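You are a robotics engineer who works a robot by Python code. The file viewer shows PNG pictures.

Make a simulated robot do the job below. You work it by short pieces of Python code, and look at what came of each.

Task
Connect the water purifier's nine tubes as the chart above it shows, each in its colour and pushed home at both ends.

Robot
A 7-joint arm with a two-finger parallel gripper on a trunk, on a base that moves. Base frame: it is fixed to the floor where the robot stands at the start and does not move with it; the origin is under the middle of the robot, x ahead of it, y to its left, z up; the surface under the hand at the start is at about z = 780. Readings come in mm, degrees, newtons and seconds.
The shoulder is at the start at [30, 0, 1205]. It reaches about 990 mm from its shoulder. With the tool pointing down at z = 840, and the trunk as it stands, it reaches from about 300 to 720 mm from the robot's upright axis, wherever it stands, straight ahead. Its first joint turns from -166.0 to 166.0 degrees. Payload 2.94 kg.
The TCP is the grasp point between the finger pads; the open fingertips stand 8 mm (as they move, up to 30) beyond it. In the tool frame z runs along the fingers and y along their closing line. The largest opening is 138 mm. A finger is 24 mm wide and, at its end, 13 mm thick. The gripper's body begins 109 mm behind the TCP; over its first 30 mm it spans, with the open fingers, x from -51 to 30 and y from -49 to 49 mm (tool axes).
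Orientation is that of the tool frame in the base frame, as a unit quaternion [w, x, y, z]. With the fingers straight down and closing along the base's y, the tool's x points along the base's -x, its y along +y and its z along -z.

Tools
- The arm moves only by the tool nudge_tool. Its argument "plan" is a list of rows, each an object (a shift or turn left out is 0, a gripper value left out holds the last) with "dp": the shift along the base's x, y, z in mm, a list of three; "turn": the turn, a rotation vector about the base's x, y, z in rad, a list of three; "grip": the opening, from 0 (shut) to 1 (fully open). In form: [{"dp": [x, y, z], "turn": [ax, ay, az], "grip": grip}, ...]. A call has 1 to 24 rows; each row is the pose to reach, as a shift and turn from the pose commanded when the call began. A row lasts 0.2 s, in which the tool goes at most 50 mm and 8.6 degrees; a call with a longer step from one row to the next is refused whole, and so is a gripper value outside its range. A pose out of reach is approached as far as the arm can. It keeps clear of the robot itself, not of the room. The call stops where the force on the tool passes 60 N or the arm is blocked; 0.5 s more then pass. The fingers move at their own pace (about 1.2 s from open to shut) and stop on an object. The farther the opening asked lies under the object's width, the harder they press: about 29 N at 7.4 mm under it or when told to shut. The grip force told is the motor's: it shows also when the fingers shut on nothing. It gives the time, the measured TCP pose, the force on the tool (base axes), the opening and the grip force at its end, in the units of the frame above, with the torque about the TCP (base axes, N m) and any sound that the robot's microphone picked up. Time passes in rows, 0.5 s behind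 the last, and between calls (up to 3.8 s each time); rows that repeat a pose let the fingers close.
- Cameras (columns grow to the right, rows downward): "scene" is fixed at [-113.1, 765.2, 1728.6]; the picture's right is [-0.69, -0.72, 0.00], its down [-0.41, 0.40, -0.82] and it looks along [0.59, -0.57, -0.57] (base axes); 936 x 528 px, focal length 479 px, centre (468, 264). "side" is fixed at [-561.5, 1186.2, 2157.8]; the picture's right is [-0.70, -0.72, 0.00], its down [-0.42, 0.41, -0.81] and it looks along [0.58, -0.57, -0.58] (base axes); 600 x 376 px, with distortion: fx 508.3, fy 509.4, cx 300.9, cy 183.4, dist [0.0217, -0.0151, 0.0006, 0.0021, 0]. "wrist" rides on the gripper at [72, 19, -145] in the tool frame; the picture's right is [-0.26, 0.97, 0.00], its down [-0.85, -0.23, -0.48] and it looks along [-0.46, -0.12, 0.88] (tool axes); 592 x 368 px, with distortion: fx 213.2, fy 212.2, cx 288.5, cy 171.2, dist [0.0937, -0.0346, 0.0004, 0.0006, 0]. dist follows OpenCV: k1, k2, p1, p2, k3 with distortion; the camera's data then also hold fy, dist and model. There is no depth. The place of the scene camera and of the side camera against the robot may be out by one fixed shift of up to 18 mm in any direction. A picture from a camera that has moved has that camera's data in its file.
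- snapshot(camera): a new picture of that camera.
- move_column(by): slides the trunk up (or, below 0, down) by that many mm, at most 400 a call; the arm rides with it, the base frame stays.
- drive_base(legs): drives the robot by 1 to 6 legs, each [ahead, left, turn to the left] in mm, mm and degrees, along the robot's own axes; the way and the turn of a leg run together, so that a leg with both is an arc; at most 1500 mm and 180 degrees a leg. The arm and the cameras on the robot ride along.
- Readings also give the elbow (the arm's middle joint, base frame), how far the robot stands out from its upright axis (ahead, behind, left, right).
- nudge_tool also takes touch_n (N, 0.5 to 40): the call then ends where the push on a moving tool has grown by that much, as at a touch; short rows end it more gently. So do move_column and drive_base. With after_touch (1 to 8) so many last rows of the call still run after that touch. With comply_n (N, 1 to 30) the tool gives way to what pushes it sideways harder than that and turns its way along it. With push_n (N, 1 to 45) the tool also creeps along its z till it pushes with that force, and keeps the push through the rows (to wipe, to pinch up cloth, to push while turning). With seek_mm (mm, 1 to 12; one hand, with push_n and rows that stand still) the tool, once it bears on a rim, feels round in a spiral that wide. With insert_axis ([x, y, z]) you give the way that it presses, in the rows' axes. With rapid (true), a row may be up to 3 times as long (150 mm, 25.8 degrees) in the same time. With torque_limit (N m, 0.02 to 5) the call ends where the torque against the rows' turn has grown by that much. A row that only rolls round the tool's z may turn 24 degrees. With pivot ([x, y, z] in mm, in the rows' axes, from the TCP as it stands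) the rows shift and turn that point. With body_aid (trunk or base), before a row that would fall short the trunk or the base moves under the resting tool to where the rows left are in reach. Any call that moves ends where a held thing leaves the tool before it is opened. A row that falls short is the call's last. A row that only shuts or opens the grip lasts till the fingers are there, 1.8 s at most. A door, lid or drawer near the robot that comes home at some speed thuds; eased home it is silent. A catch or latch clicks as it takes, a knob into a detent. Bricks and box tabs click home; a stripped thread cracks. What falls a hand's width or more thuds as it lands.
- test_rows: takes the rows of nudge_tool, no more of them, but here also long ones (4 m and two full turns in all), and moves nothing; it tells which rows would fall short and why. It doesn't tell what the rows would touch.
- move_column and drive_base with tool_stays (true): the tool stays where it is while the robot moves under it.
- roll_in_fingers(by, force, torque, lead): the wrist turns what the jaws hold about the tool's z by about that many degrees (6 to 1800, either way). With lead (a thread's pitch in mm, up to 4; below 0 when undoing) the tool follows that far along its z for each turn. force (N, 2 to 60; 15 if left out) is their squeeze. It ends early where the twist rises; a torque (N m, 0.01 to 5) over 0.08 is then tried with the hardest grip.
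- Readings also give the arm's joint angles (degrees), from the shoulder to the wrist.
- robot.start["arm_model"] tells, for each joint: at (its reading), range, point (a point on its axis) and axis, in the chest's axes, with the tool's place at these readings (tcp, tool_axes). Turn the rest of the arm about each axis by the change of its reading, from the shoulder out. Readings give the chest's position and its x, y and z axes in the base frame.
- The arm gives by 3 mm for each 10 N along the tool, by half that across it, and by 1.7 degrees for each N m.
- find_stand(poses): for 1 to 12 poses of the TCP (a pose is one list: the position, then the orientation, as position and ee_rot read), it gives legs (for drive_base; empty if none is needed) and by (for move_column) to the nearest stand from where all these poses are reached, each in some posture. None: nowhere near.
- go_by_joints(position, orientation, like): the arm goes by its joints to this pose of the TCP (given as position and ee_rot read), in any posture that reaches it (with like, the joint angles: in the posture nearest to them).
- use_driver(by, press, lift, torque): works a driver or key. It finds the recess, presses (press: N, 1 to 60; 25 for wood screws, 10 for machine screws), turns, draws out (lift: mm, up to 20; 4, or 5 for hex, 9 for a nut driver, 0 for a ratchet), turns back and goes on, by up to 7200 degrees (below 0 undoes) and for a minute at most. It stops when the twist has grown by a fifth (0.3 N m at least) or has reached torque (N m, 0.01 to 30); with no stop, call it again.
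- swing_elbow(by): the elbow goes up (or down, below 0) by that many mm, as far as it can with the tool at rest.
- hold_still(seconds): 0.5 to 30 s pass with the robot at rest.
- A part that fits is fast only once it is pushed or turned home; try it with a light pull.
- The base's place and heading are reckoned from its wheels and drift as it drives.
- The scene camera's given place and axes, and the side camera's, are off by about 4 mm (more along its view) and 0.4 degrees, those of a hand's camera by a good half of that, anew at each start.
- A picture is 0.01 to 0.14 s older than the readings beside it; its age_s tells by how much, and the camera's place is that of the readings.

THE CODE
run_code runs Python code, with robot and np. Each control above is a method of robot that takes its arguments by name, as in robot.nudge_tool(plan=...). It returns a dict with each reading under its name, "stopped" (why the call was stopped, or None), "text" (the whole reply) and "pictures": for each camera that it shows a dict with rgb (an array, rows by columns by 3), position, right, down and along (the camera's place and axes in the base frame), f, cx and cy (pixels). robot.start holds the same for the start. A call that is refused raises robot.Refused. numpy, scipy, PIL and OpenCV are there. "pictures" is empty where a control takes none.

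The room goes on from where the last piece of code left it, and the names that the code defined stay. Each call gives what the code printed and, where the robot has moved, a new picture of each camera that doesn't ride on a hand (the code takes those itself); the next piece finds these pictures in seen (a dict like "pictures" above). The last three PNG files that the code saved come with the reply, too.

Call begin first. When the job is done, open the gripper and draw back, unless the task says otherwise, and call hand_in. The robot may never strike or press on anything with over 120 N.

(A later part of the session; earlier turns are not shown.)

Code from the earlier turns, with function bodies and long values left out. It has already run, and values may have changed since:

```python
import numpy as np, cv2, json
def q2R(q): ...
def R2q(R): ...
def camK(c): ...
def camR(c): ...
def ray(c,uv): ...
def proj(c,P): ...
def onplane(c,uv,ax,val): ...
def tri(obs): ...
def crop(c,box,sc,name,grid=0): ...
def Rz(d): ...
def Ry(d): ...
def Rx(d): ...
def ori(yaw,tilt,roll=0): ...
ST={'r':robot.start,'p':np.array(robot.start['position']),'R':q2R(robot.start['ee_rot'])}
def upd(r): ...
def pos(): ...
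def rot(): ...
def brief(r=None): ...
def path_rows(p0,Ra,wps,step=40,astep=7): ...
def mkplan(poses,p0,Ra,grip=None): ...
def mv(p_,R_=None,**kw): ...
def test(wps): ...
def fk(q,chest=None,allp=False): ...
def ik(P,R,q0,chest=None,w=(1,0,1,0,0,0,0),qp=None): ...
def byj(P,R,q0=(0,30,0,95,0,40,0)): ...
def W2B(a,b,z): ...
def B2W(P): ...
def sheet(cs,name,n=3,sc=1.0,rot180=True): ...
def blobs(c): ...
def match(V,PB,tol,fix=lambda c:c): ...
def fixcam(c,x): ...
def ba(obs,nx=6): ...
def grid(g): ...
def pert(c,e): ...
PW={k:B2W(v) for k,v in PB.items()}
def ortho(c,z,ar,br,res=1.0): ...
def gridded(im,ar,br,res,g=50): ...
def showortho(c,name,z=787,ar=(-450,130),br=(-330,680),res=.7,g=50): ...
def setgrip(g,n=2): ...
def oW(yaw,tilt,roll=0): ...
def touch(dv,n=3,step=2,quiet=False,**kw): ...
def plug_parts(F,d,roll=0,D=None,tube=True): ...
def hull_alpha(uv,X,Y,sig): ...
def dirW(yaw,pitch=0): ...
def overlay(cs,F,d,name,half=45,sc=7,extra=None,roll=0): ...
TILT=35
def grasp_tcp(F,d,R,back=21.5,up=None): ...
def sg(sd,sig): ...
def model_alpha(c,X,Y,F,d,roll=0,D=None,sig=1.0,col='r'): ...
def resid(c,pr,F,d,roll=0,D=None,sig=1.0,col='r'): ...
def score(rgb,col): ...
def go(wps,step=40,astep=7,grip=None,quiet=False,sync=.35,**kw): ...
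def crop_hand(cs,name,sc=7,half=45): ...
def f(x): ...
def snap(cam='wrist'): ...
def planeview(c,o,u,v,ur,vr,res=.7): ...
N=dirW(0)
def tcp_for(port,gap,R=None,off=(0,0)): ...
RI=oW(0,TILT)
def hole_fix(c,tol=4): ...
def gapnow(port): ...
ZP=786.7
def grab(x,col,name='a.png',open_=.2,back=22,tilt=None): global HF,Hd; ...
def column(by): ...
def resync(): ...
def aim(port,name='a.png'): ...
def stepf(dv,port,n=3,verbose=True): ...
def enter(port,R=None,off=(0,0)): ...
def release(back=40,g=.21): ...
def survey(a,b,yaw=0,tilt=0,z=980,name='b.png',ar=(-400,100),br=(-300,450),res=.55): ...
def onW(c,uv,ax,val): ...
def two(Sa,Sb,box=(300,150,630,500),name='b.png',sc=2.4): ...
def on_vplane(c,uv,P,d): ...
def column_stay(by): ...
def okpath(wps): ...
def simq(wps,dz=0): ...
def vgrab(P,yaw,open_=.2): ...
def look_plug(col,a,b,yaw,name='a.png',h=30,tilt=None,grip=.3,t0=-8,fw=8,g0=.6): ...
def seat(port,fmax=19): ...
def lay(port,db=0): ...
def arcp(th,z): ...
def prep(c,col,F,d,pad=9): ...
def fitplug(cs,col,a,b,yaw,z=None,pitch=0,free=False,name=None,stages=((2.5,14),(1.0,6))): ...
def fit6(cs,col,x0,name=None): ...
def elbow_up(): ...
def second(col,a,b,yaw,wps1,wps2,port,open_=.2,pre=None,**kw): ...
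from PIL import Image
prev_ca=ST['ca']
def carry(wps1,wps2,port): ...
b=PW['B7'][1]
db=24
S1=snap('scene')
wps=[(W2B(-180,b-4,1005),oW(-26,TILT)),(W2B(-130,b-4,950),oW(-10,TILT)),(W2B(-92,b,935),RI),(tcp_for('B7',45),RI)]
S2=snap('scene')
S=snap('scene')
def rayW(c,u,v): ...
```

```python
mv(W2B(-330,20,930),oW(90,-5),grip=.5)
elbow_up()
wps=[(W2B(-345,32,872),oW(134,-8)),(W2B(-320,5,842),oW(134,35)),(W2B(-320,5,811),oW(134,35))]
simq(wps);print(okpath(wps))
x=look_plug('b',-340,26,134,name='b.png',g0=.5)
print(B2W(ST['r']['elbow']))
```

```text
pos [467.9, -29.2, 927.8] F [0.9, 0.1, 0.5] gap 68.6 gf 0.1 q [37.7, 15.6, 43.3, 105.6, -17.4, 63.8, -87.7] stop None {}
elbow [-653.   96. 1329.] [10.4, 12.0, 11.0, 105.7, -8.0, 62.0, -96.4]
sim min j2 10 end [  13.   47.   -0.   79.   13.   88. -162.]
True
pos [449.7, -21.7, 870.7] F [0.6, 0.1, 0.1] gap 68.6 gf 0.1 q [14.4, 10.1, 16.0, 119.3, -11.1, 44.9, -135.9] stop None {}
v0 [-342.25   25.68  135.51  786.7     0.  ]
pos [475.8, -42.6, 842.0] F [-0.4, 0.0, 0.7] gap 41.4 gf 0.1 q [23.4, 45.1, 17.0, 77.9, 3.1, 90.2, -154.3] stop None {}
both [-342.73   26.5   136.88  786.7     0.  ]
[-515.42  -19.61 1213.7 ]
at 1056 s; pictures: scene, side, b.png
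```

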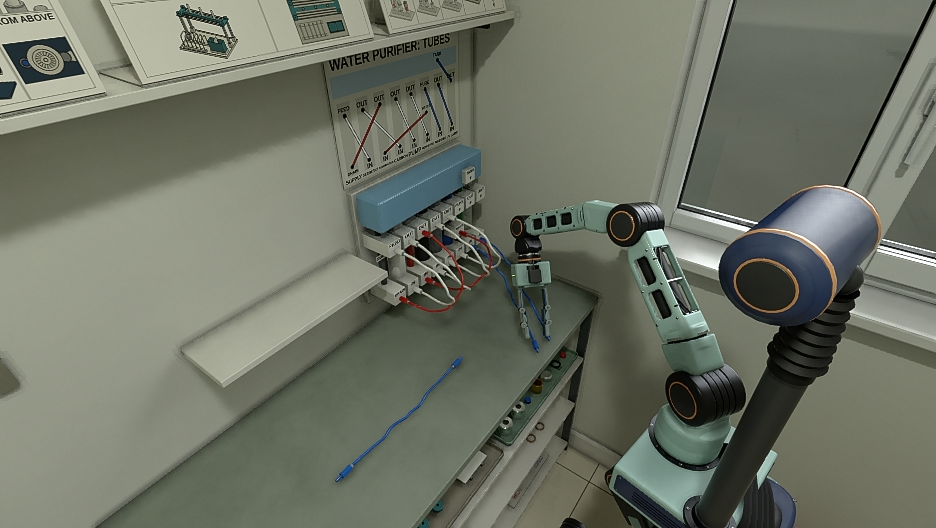

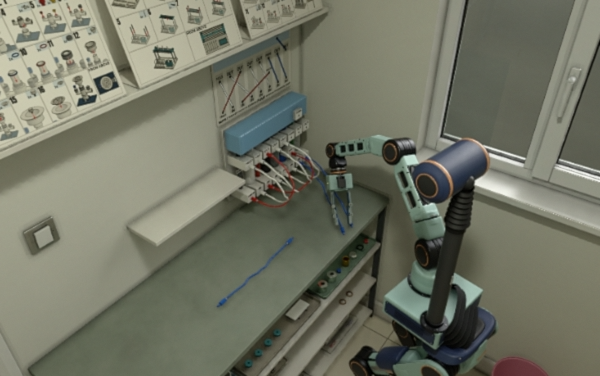

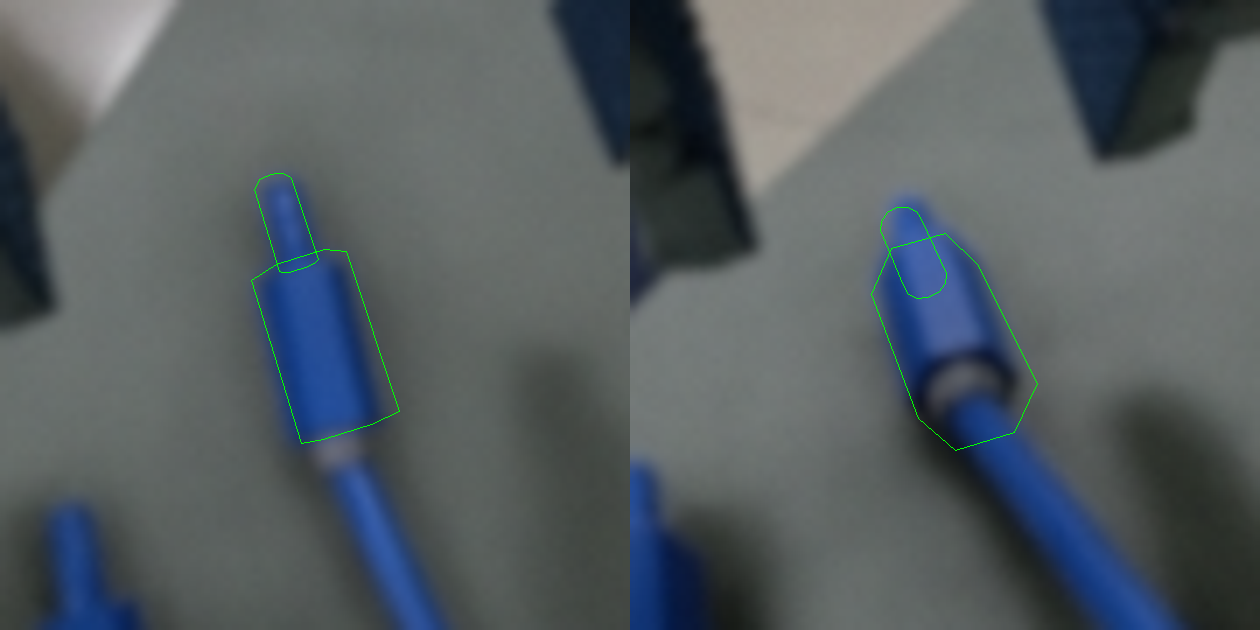

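```python
x=np.array([-342.3,26.9,133,ZP,0])
grab(x,'b',back=22.5,open_=.2,name='g.png')
carry([(W2B(-300,-5,900),oW(105,35)),(W2B(-262,-40,1010),oW(55,35))],[(W2B(-180,-78,1100),oW(8,35))],'T6')
crop_hand([prev_ca,ST['ca']],'b.png',6,50)
```

```text
pos [476.2, -42.3, 811.1] F [-0.2, 0.3, -0.1] gap 27.7 gf 0.1 q [24.0, 47.3, 16.6, 79.6, 3.6, 86.0, -153.3] stop stopped in row 8: the force on the tool changed by as much as was asked; the commanded pose now lies on the row's line, as far along as the tool got {}
touch height err 0.961673479406727
pos [476.4, -43.7, 811.5] F [-0.1, -0.3, -0.7] gap 15.4 gf 28.7 q [23.9, 47.2, 16.6, 79.5, 3.5, 86.2, -153.5] stop None {}
HF [-10.22  -0.22  37.04]
pos [544.3, -76.6, 1011.2] F [0.6, 0.5, -0.5] gap 15.4 gf 29.4 q [32.6, 20.3, 8.7, 88.1, 33.3, 74.4, -99.8] stop None {}
elbow [-635.   25. 1312.] [32.6, 20.3, 8.7, 88.2, 33.4, 74.4, -99.6]
pos [735.6, -84.3, 1087.0] F [0.4, 0.6, 0.7] gap 15.4 gf 28.9 q [10.8, 30.8, -1.1, 59.6, 15.2, 57.5, -26.2] stop None {}
holes 1 true-cmd in W [ 0.34  0.55 -0.92]
at 1072 s; pictures: scene, side, c.png, a.png, b.png
```

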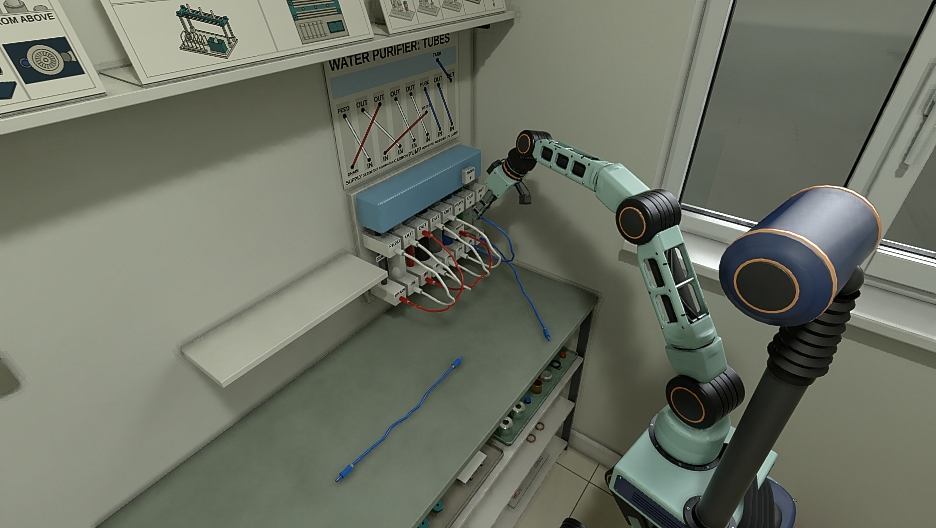

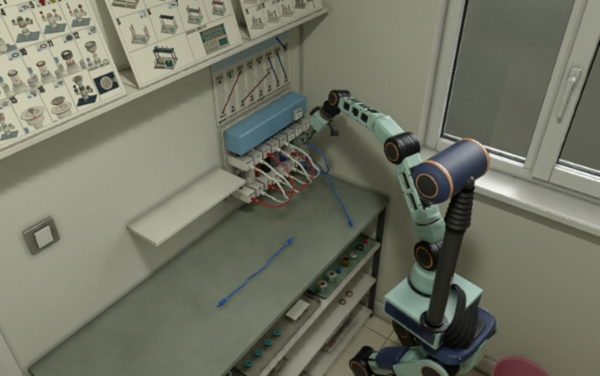

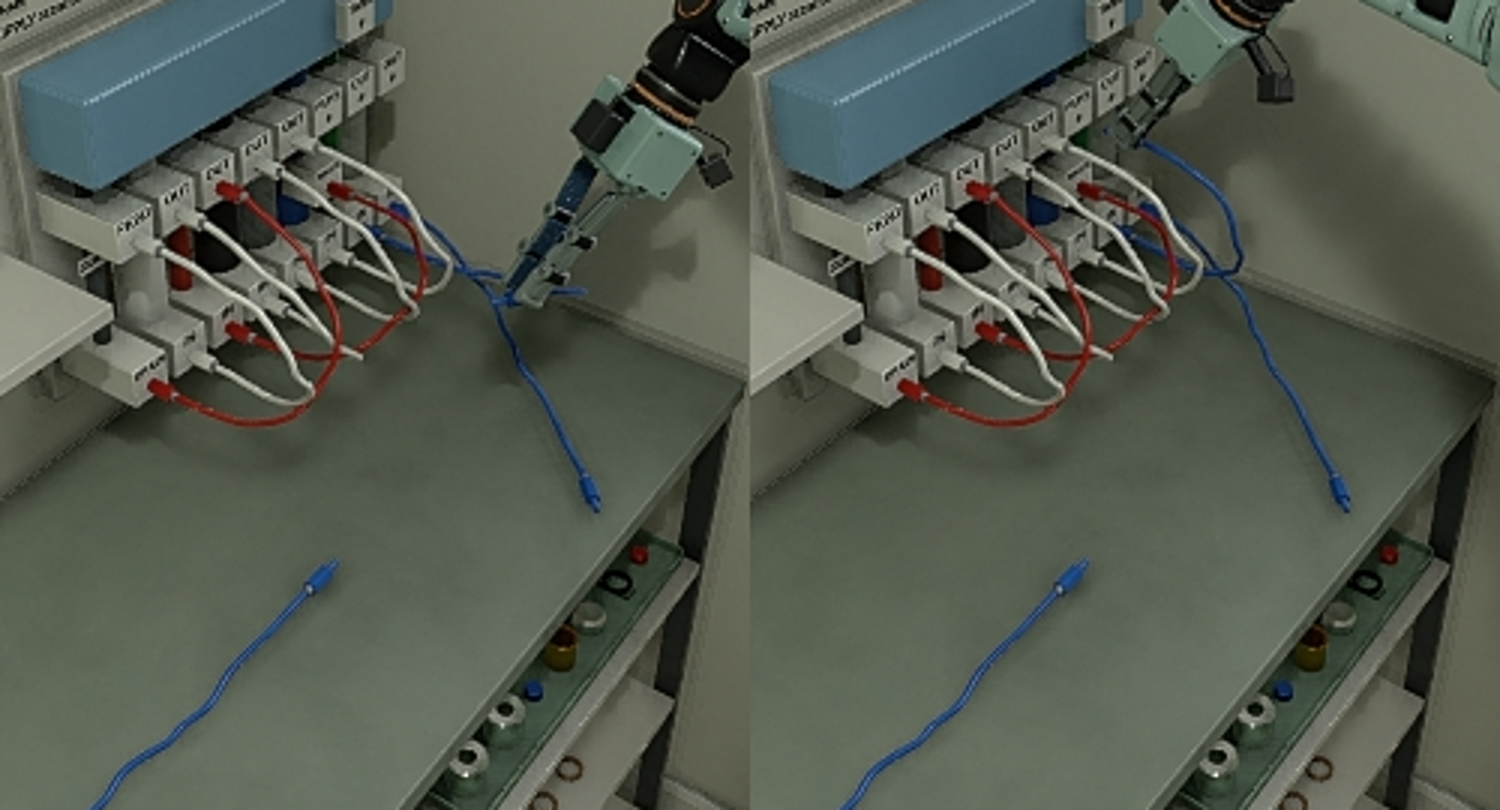

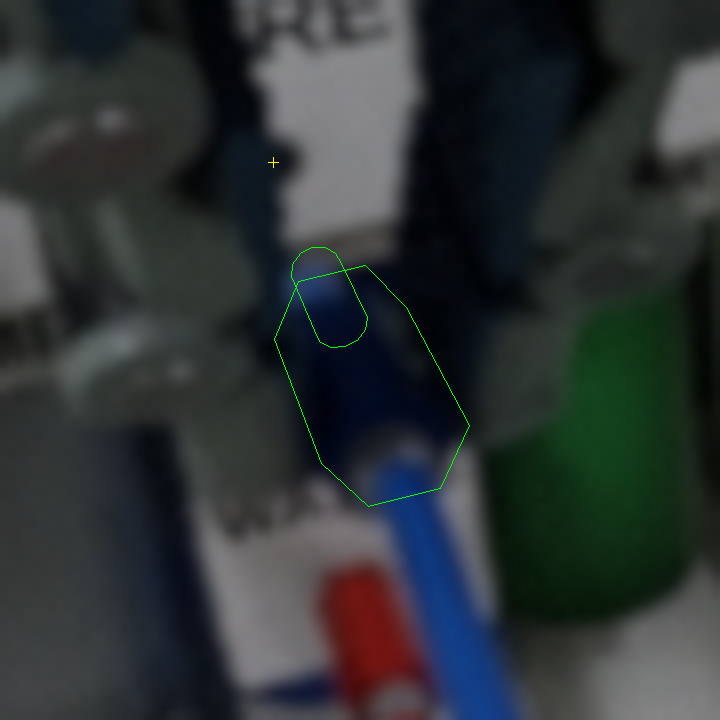

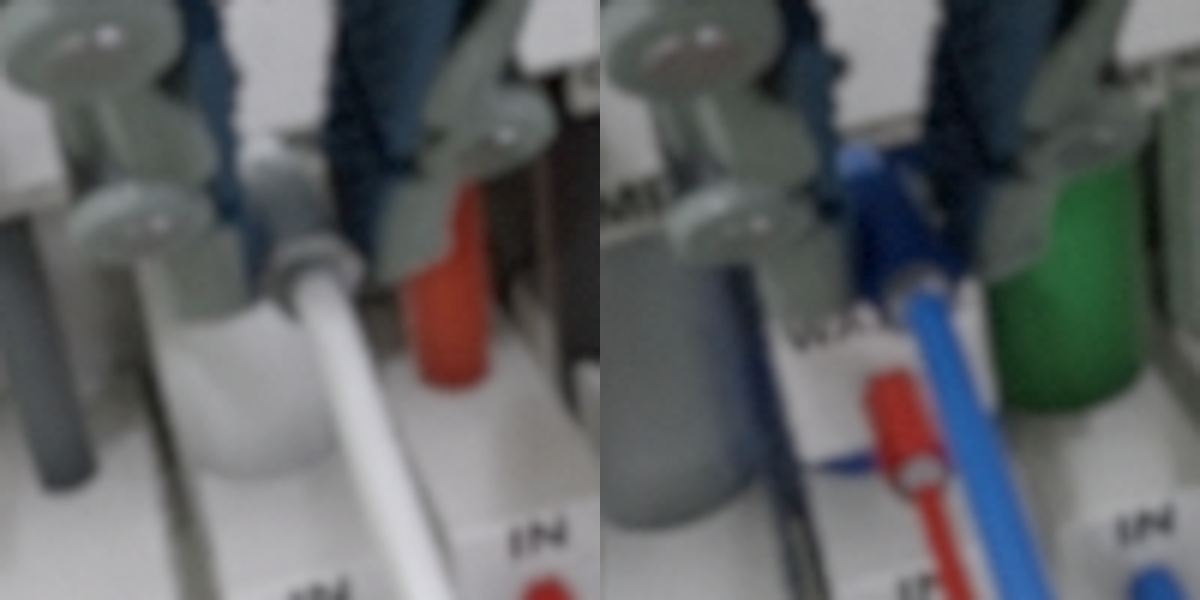

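```python
if enter('T6',off=(-.2,1.2)):
    ok=seat('T6'); print('seat',ok)
    if ok:
        release()
        crop_hand([ST['cr']],'a.png',6,70)
        mv(W2B(-150,-81,1150),RI)
```

```text
first touch [-5.95 -0.82  1.1 ] [ 0.98 -0.18 -0.1 ] True
push -5.9/3 -5.2/3 -3.6/6 -1.8/10 -1.6/11 -1.3/14 3.4/12* 3.3/14 3.3/18 3.4/22 side [ 0.6 -2. ] gap 15.4
pull 6.8 N [ 3.4 -1.3  0.6] [ 3.1 -0.7  1.2] heard ['snap'] holds True
seat True
pos [759.5, -80.5, 1121.4] F [1.2, 0.4, 0.3] gap 28.8 gf 0.1 q [10.2, 37.5, -1.3, 42.7, 14.1, 67.4, -22.8] stop None {}
pos [660.9, -98.7, 1150.8] F [0.2, 0.6, -0.1] gap 28.8 gf 0.0 q [14.3, 18.2, -0.6, 68.1, 16.2, 62.0, -28.7] stop None {}
at 1092 s; pictures: scene, side, a.png
```

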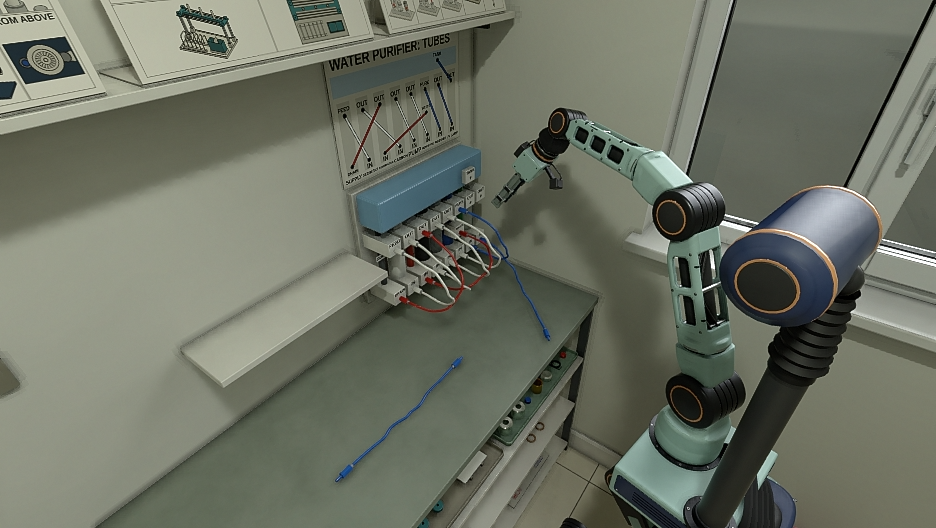

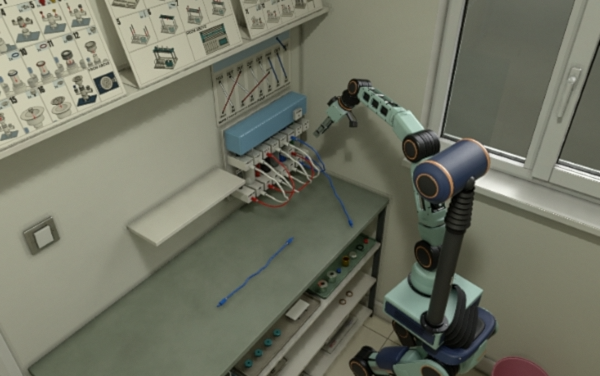

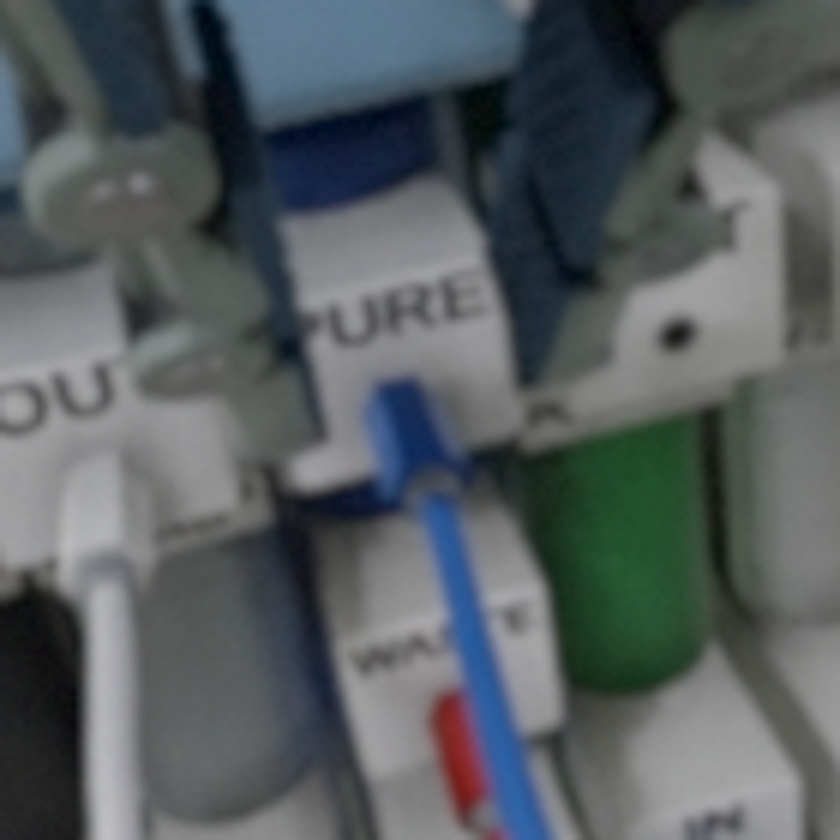

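```python
am=robot.start['arm_model'];print(am)
go([(W2B(-290,-50,1080),oW(20,10)),(W2B(-330,-35,930),oW(90,-5))],grip=.5)
elbow_up()
wps=[(W2B(-348,-28,872),oW(134,-8)),(W2B(-323,-55,842),oW(134,35)),(W2B(-323,-55,811),oW(134,35))]
simq(wps);print(okpath(wps))
```

```text
{'at': [-12.79, 2.83, 0.41, 89.46, -0.03, 87.7, 13.2], 'range': [[-164.0, 164.0], [-84.0, 118.0], [-147.0, 147.0], [2.0, 147.0], [-164.0, 164.0], [-115.0, 115.0], [-172.0, 172.0]], 'point': [[30.0, 0.0, -140.0], [30.0, 0.0, 0.0], [35.2, 1.2, 107.9], [80.6, 11.7, 357.9], [190.9, 37.6, 387.6], [422.4, 91.9, 378.0], [422.4, 91.9, 308.0]], 'axis': [[0.0, 0.0, -1.0], [-0.2213, 0.9752, 0.0], [0.0482, 0.0109, 0.9988], [-0.2283, 0.9736, 0.0004], [0.9728, 0.2281, -0.0401], [-0.2283, 0.9736, -0.0001], [0.0001, -0.0001, -1.0]], 'slides': [False, False, False, False, False, False, False], 'tcp': [422.5, 91.9, 106.0], 'tool_axes': [[-1.0, 0.0, -0.0001], [0.0, 1.0, -0.0001], [0.0001, -0.0001, -1.0]]}
pos [476.9, -84.6, 929.0] F [0.1, 0.0, 0.2] gap 69.1 gf 0.0 q [14.9, 13.7, 8.4, 103.4, -7.9, 61.8, -103.3] stop None {}
elbow [-646.   81. 1329.] [14.9, 13.6, 8.3, 103.3, -7.9, 61.8, -103.2]
sim min j2 11 end [  18.   50.   -0.   72.   10.   92. -165.]
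True
at 1096 s; pictures: scene, side
```

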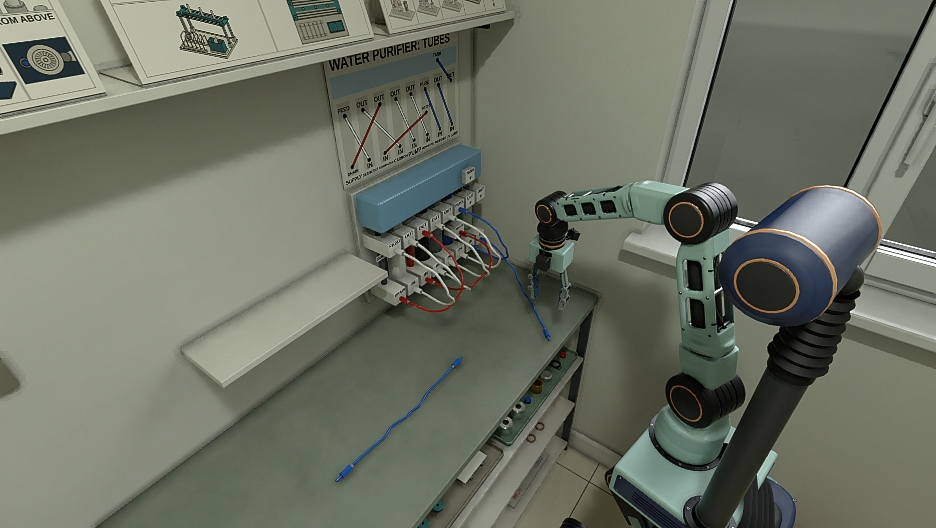

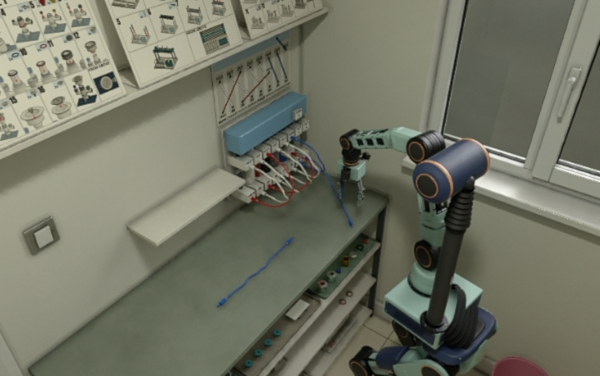

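```python
x=look_plug('b',-344,-34,133,name='b.png',g0=.5)
print(B2W(ST['r']['elbow']))
```

```text
pos [455.6, -81.6, 871.3] F [-0.3, -0.1, -0.3] gap 69.1 gf 0.1 q [20.8, 11.5, 13.6, 117.2, -9.1, 45.0, -145.0] stop None {}
v0 [-346.08  -33.07  136.77  786.7     0.  ]
pos [483.9, -101.7, 841.3] F [0.4, 0.1, 0.5] gap 41.5 gf 0.2 q [26.2, 48.5, 14.8, 71.0, 0.4, 94.8, -159.8] stop None {}
both [-345.36  -32.58  138.05  786.7     0.  ]
[-512.68  -39.51 1200.2 ]
at 1100 s; pictures: scene, side, b.png
```

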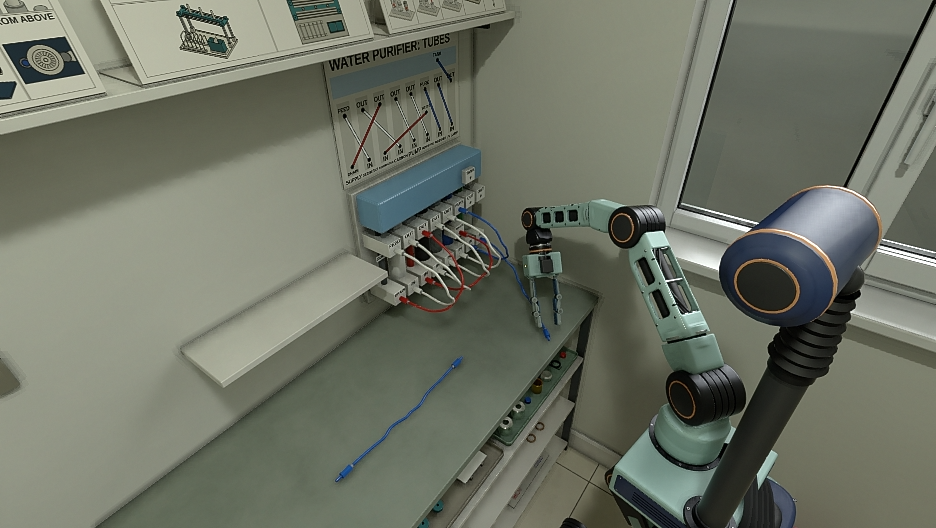

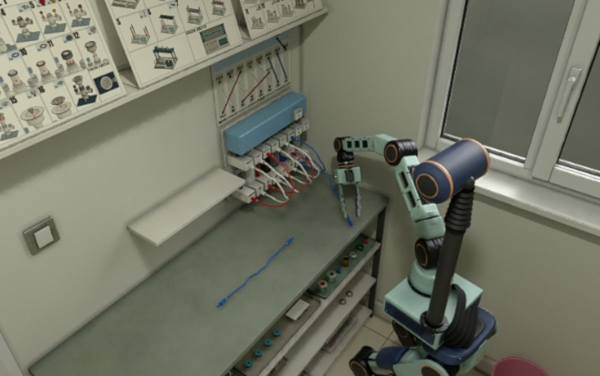

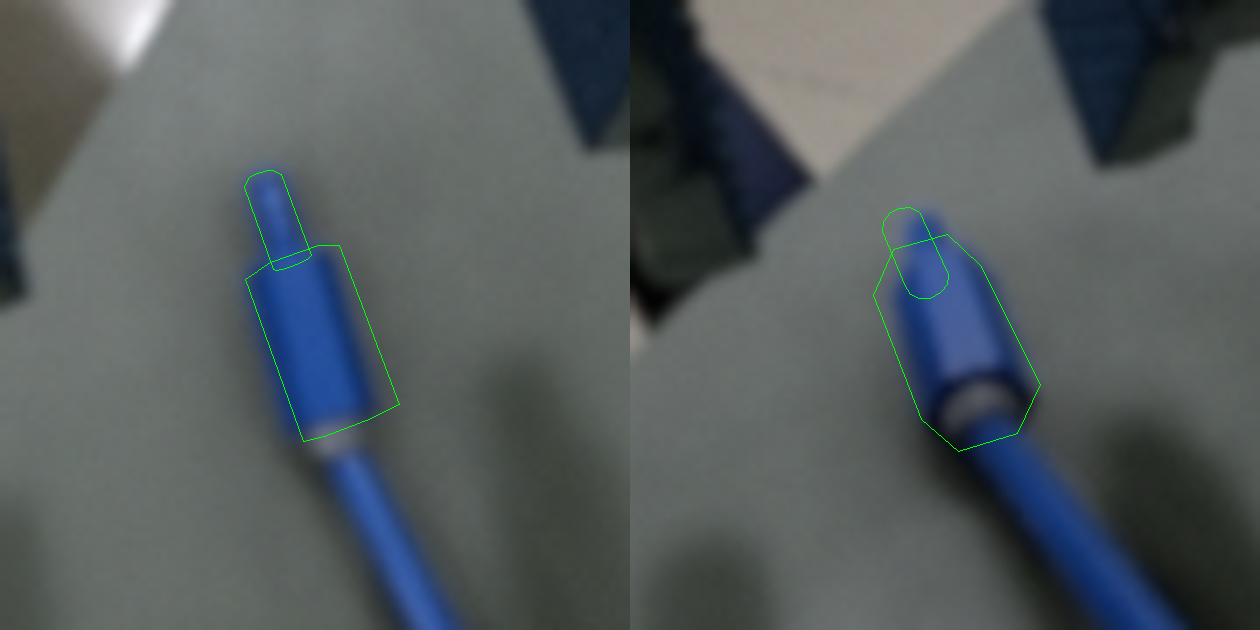

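```python
x=np.array([-344.6,-32.4,134,ZP,0])
grab(x,'b',back=22.5,open_=.2,name='g.png')
carry([(W2B(-298,-30,900),oW(105,27)),(W2B(-268,-55,1010),oW(55,27))],[(W2B(-230,-100,1070),oW(22,32)),(W2B(-180,-132,1100),oW(5,35))],'T7')
crop_hand([prev_ca,ST['ca']],'b.png',6,50)
print(B2W(ST['r']['elbow']))
```

```text
pos [483.7, -101.3, 812.2] F [0.4, -0.5, 0.5] gap 27.5 gf 0.2 q [26.8, 50.7, 14.5, 72.4, 1.0, 90.9, -158.7] stop stopped in row 8: the force on the tool changed by as much as was asked; the commanded pose now lies on the row's line, as far along as the tool got {}
touch height err 2.0616734794067497
pos [483.2, -101.4, 811.7] F [-0.1, 0.4, 0.3] gap 15.3 gf 29.1 q [26.8, 50.5, 14.5, 72.4, 1.1, 90.9, -158.4] stop None {}
HF [-9.79 -0.   36.68]
pos [540.5, -93.1, 1008.2] F [0.2, -0.2, -0.2] gap 15.3 gf 28.8 q [28.6, 20.2, 5.9, 85.4, 25.8, 75.3, -95.1] stop None {}
elbow [-630.   33. 1312.] [28.6, 20.3, 5.9, 85.4, 25.8, 75.3, -95.1]
pos [744.6, -135.8, 1087.3] F [-0.1, -0.4, -0.1] gap 15.3 gf 28.4 q [14.4, 35.4, -3.7, 52.0, 19.4, 61.9, -31.3] stop None {}
holes 1 true-cmd in W [-0.28  2.   -0.73]
[-540.53   23.9  1261.  ]
at 1118 s; pictures: scene, side, c.png, a.png, b.png
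```

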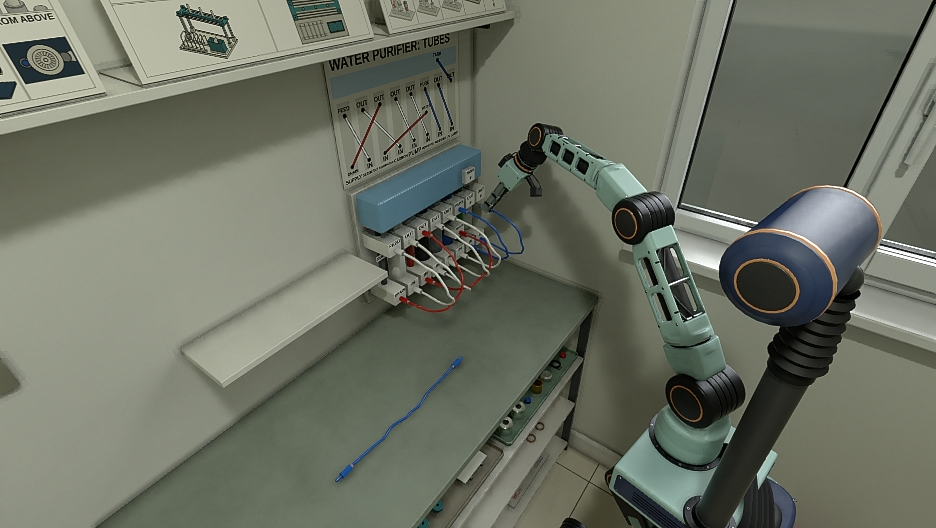

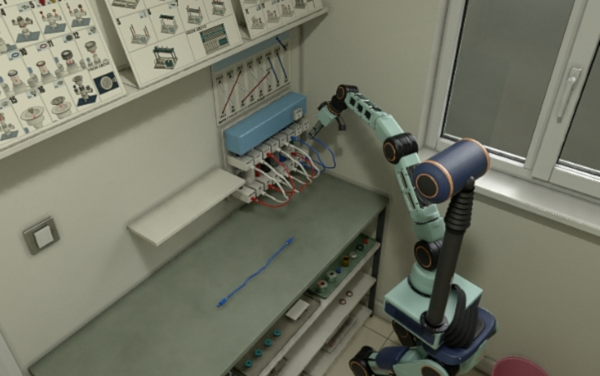

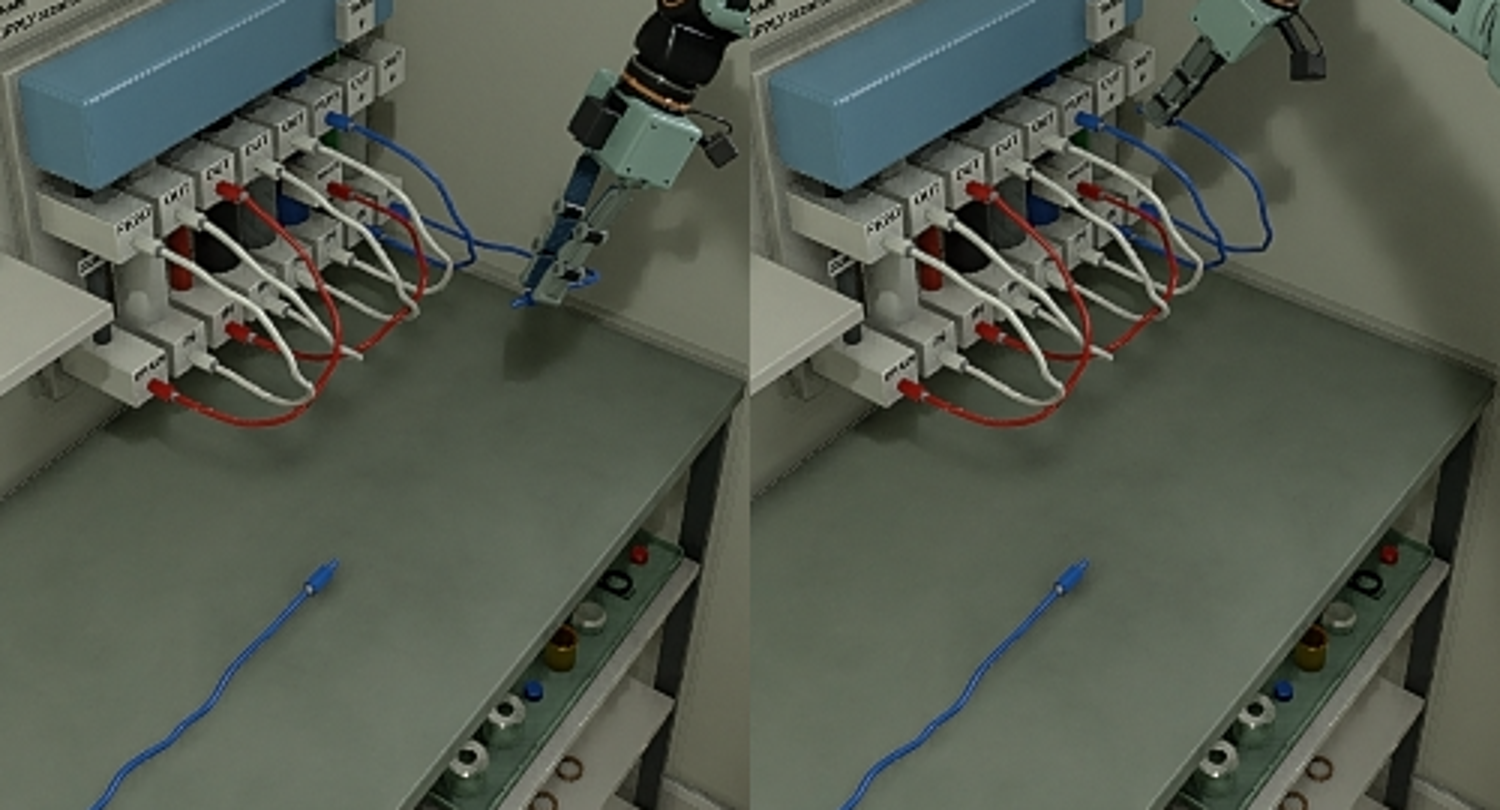

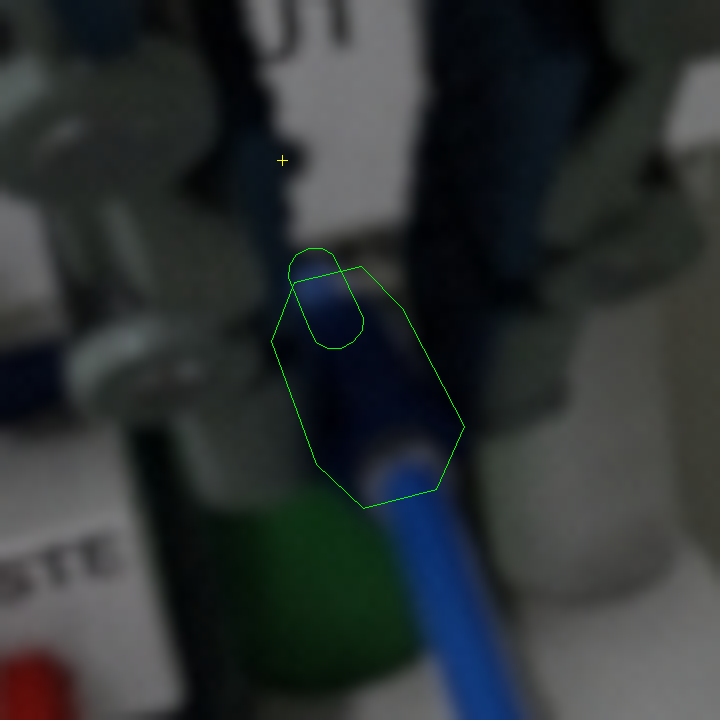

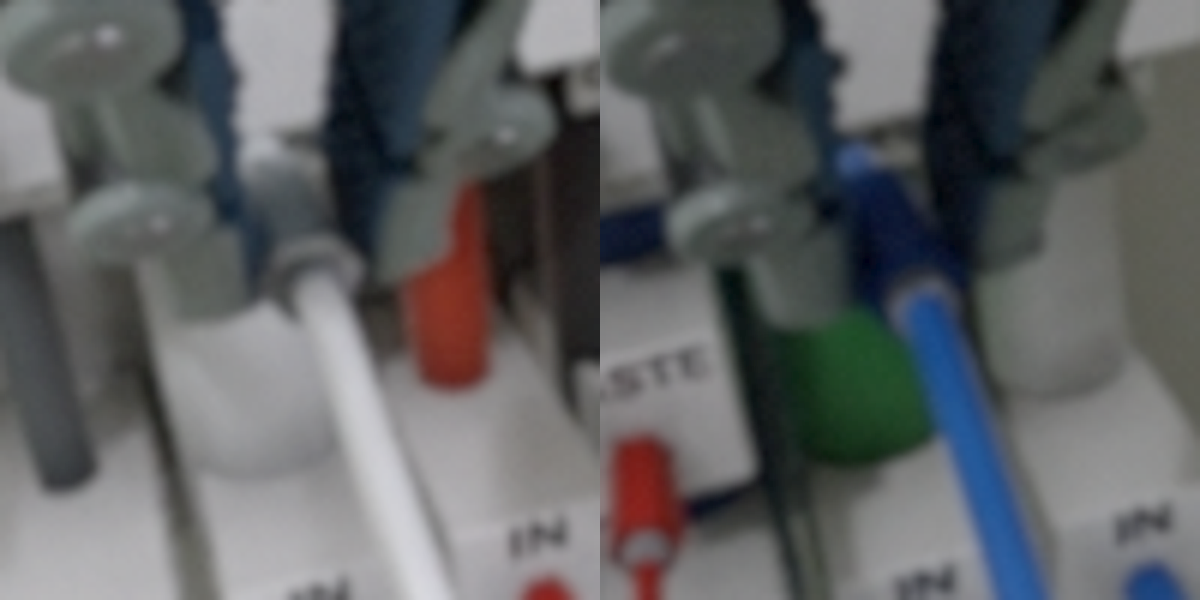

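```python
if enter('T7',off=(-1.2,1.1)):
    ok=seat('T7'); print('seat',ok)
    if ok:
        release()
        crop_hand([ST['cr']],'a.png',6,70)
        mv(W2B(-150,-130,1150),RI)
```

```text
first touch [-6.83 -2.88  1.04] [ 1.27 -0.84  0.7 ] True
push -6.8/5 -5.6/3 -3.2/7 -3.3/9 -2.5/11 2.0/11 2.4/10* 2.8/15 2.8/15 2.8/13 2.8/16 2.9/16 2.9/18 3.1/17 side [-0.2  1.4] gap 15.3
pull 6.7 N [ 3.1 -2.7 -0.1] [ 2.9 -1.8 -0.1] heard ['snap'] holds True
seat True
pos [768.5, -133.1, 1117.9] F [0.0, -0.5, 0.1] gap 28.8 gf 0.1 q [13.1, 45.0, -8.2, 30.2, 22.3, 73.9, -27.6] stop None {}
pos [667.9, -148.7, 1147.5] F [-0.1, 0.1, -0.2] gap 28.8 gf 0.1 q [15.0, 22.4, -7.7, 62.8, 22.6, 65.4, -35.5] stop None {}
at 1139 s; pictures: scene, side, a.png
```

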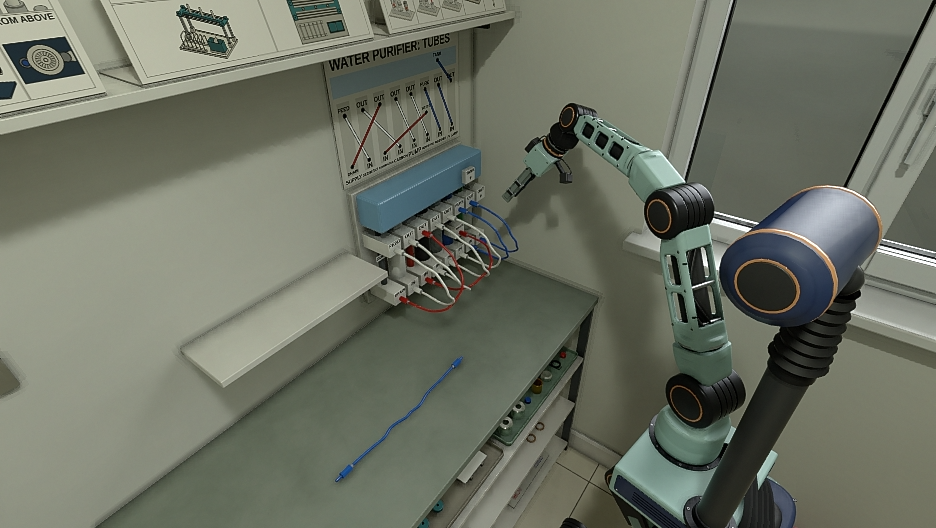

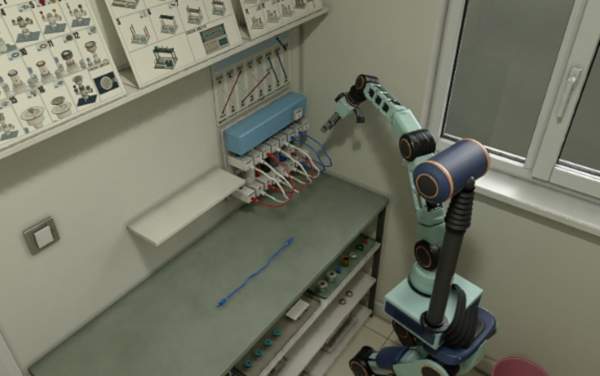

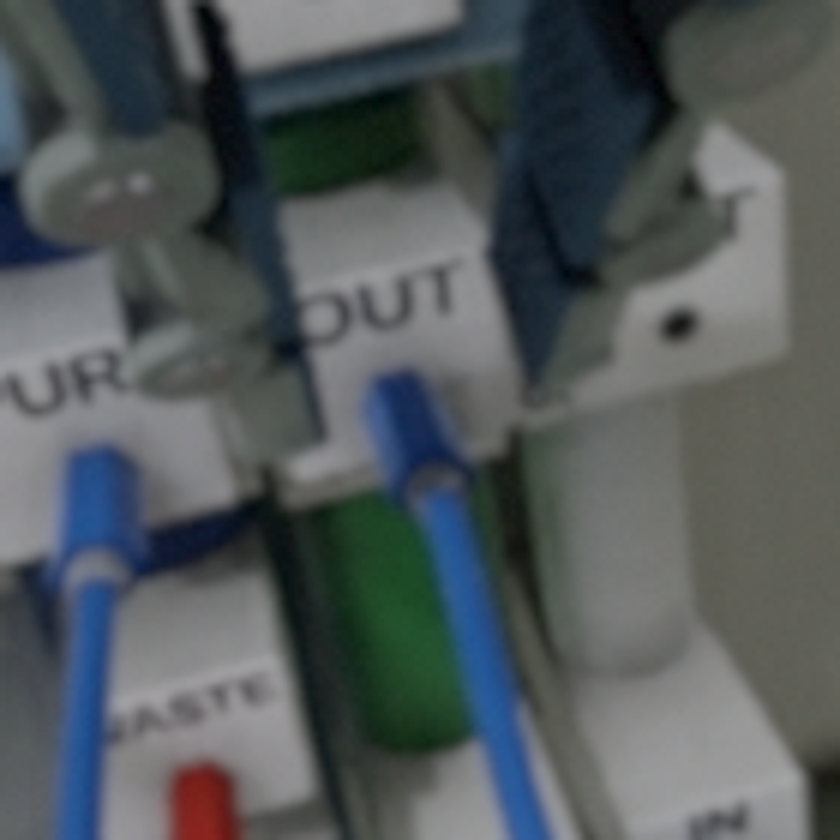

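```python
wps=[(W2B(-260,-40,1100),oW(-10,15)),(W2B(-280,160,1020),oW(-55,5)),(W2B(-250,235,900),oW(-90,5))]
simq(wps);assert okpath(wps)
go(wps,grip=.5)
c0=snap();showortho(c0,'a.png',z=ZP,ar=(-300,-100),br=(100,350),res=.25)
x=fitplug([c0],'b',-197,188,-90);print(x)
F=W2B(x[0],x[1],ZP);d=dirW(x[2]);R=oW(x[2],TILT);P=grasp_tcp(F,d,R,back=22)
mv(P+[0,0,30]-25*N,R,grip=.3);mv(P+[0,0,30],R);c1=snap()
x=fitplug([c0,c1],'b',x[0],x[1],x[2],name='b.png');print(x)
print(ST['r']['stands out'])
```

```text
sim min j2 9 end [-25.  26.  -0.  89.  -5.  65. 107.]
pos [502.9, 195.3, 900.5] F [-0.8, 0.2, -0.6] gap 68.7 gf 0.0 q [-29.7, 26.1, -6.4, 90.2, -2.2, 65.1, 104.6] stop None {}
[-206.72  187.77 -102.33  786.7     0.  ]
pos [532.0, 180.3, 842.6] F [0.0, -0.2, -0.8] gap 41.7 gf 0.0 q [-42.7, 48.0, -15.7, 72.1, -17.7, 81.2, 127.9] stop None {}
pos [556.2, 186.6, 840.7] F [-0.3, 0.6, -0.6] gap 41.7 gf 0.0 q [-40.8, 52.3, -15.6, 64.0, -17.0, 84.4, 126.1] stop None {}
[-196.42  187.14  -88.8   786.7     0.  ]
[613.0, 283.0, 402.0, 283.0]
at 1145 s; pictures: scene, side, a.png, b.png
```

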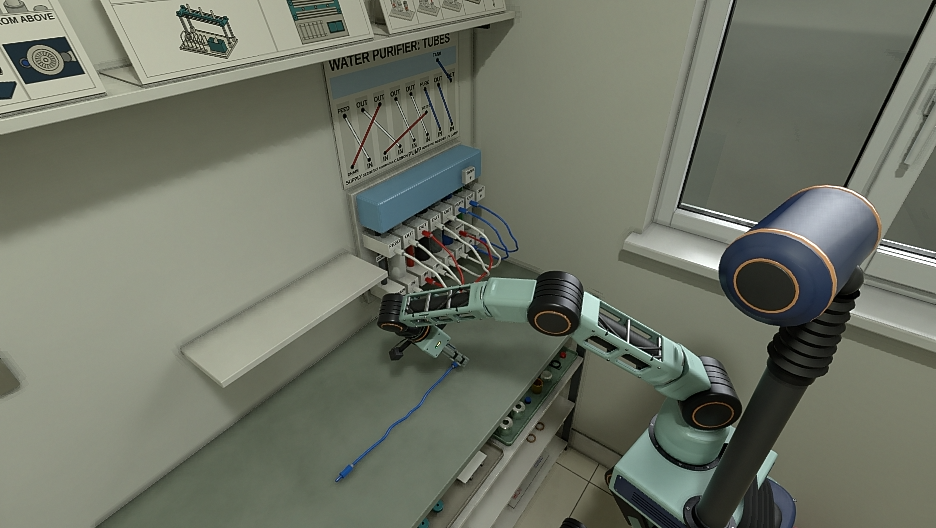

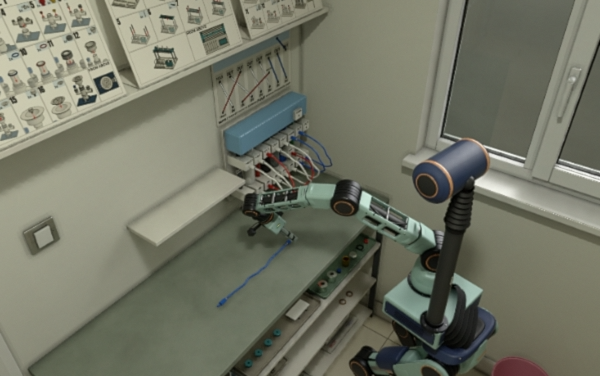

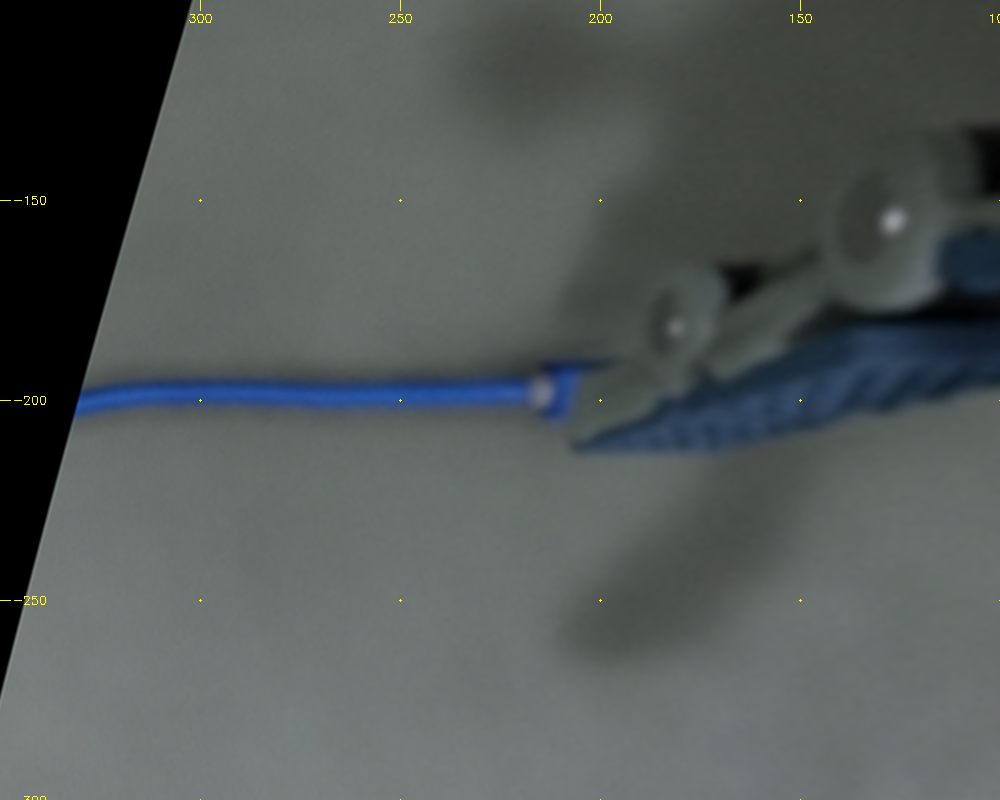

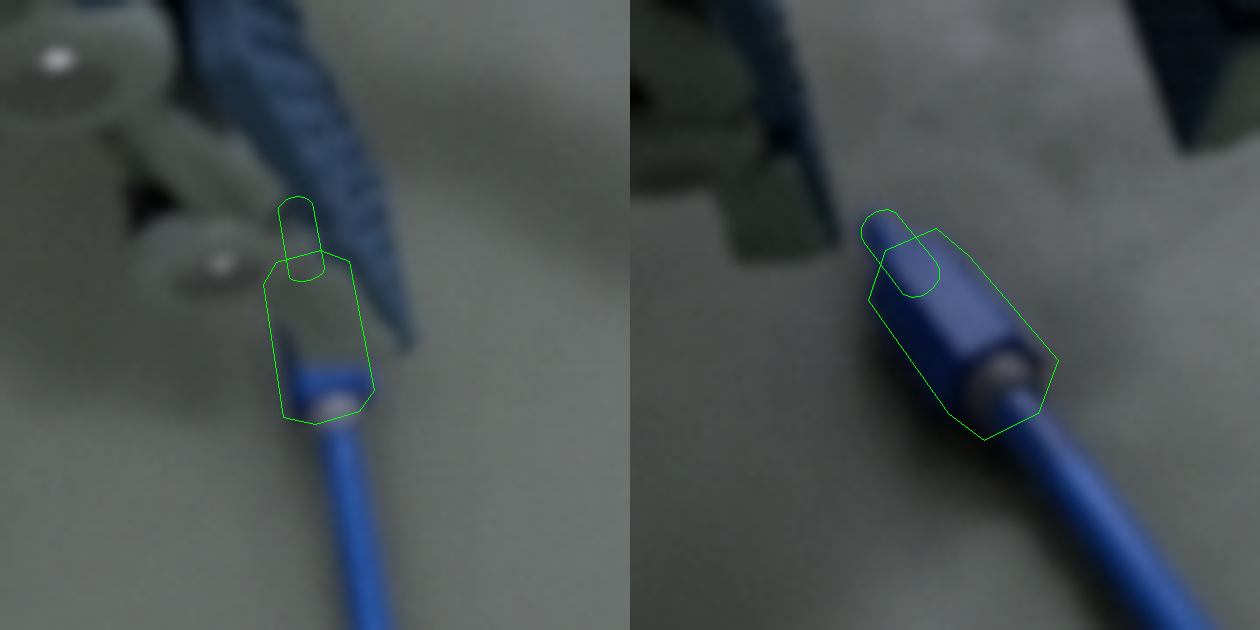

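```python
F=W2B(x[0],x[1],ZP);d=dirW(x[2]);R=oW(x[2],TILT);P=grasp_tcp(F,d,R,back=22)
mv(P+[0,0,30],R);c2=snap()
x=fitplug([c1,c2],'b',x[0],x[1],x[2]);print(x)
grab(x,'b',back=22.5,name='g.png')
mv(ST['p']+[0,0,20],step=10,quiet=True)
mv(W2B(-265,240,900),oW(-80,30),step=15,astep=4)
column(180)
wps=[(W2B(-270,260,1170),oW(-65,20)),(W2B(-265,230,1250),oW(-50,14))]
print(simq(wps));assert okpath(wps)
go(wps,step=12,astep=4)
upd(robot.hold_still(seconds=4))
print(B2W(ST['r']['elbow']),ST['r']['chest position'])
```

```text
pos [561.4, 186.4, 840.7] F [-0.9, 0.3, -0.3] gap 41.7 gf 0.0 q [-42.8, 47.3, -14.9, 73.4, -22.6, 74.5, 118.7] stop None {}
[-196.19  187.79  -88.5   786.7     0.  ]
pos [562.4, 186.5, 810.6] F [0.6, 0.5, 0.1] gap 27.4 gf 0.1 q [-42.2, 49.3, -13.6, 74.5, -23.3, 71.5, 120.9] stop stopped in row 7: the force on the tool changed by as much as was asked; the commanded pose now lies on the row's line, as far along as the tool got {}
touch height err 0.461673479406727
pos [561.5, 186.2, 812.3] F [-0.4, -0.1, -0.2] gap 15.1 gf 28.7 q [-42.2, 49.2, -13.6, 74.5, -23.3, 71.6, 120.9] stop None {}
HF [-9.85 -0.31 36.67]
pos [491.2, 198.5, 900.8] F [-0.4, 0.2, -0.2] gap 15.1 gf 29.1 q [-47.0, 30.0, -11.9, 90.5, -24.5, 70.8, 116.3] stop None {}
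pos [491.3, 197.6, 1080.2] F [0.4, 0.3, 0.1] gap 15.1 gf 28.9 q [-46.7, 29.7, -11.5, 90.5, -24.7, 70.9, 116.4] stop None {}
sim min j2 14 end [-29.  14.   0.  79. -13.  81.  70.]
14.274197125780288
pos [491.6, 186.5, 1249.7] F [0.4, -0.7, 0.6] gap 15.1 gf 29.5 q [-33.8, 13.9, -6.0, 80.1, -11.5, 80.9, 69.2] stop None {}
[-644.9   171.03 1504.3 ] [-0.9, -0.5, 1161.8]
at 1164 s; pictures: scene, side, g.png
```

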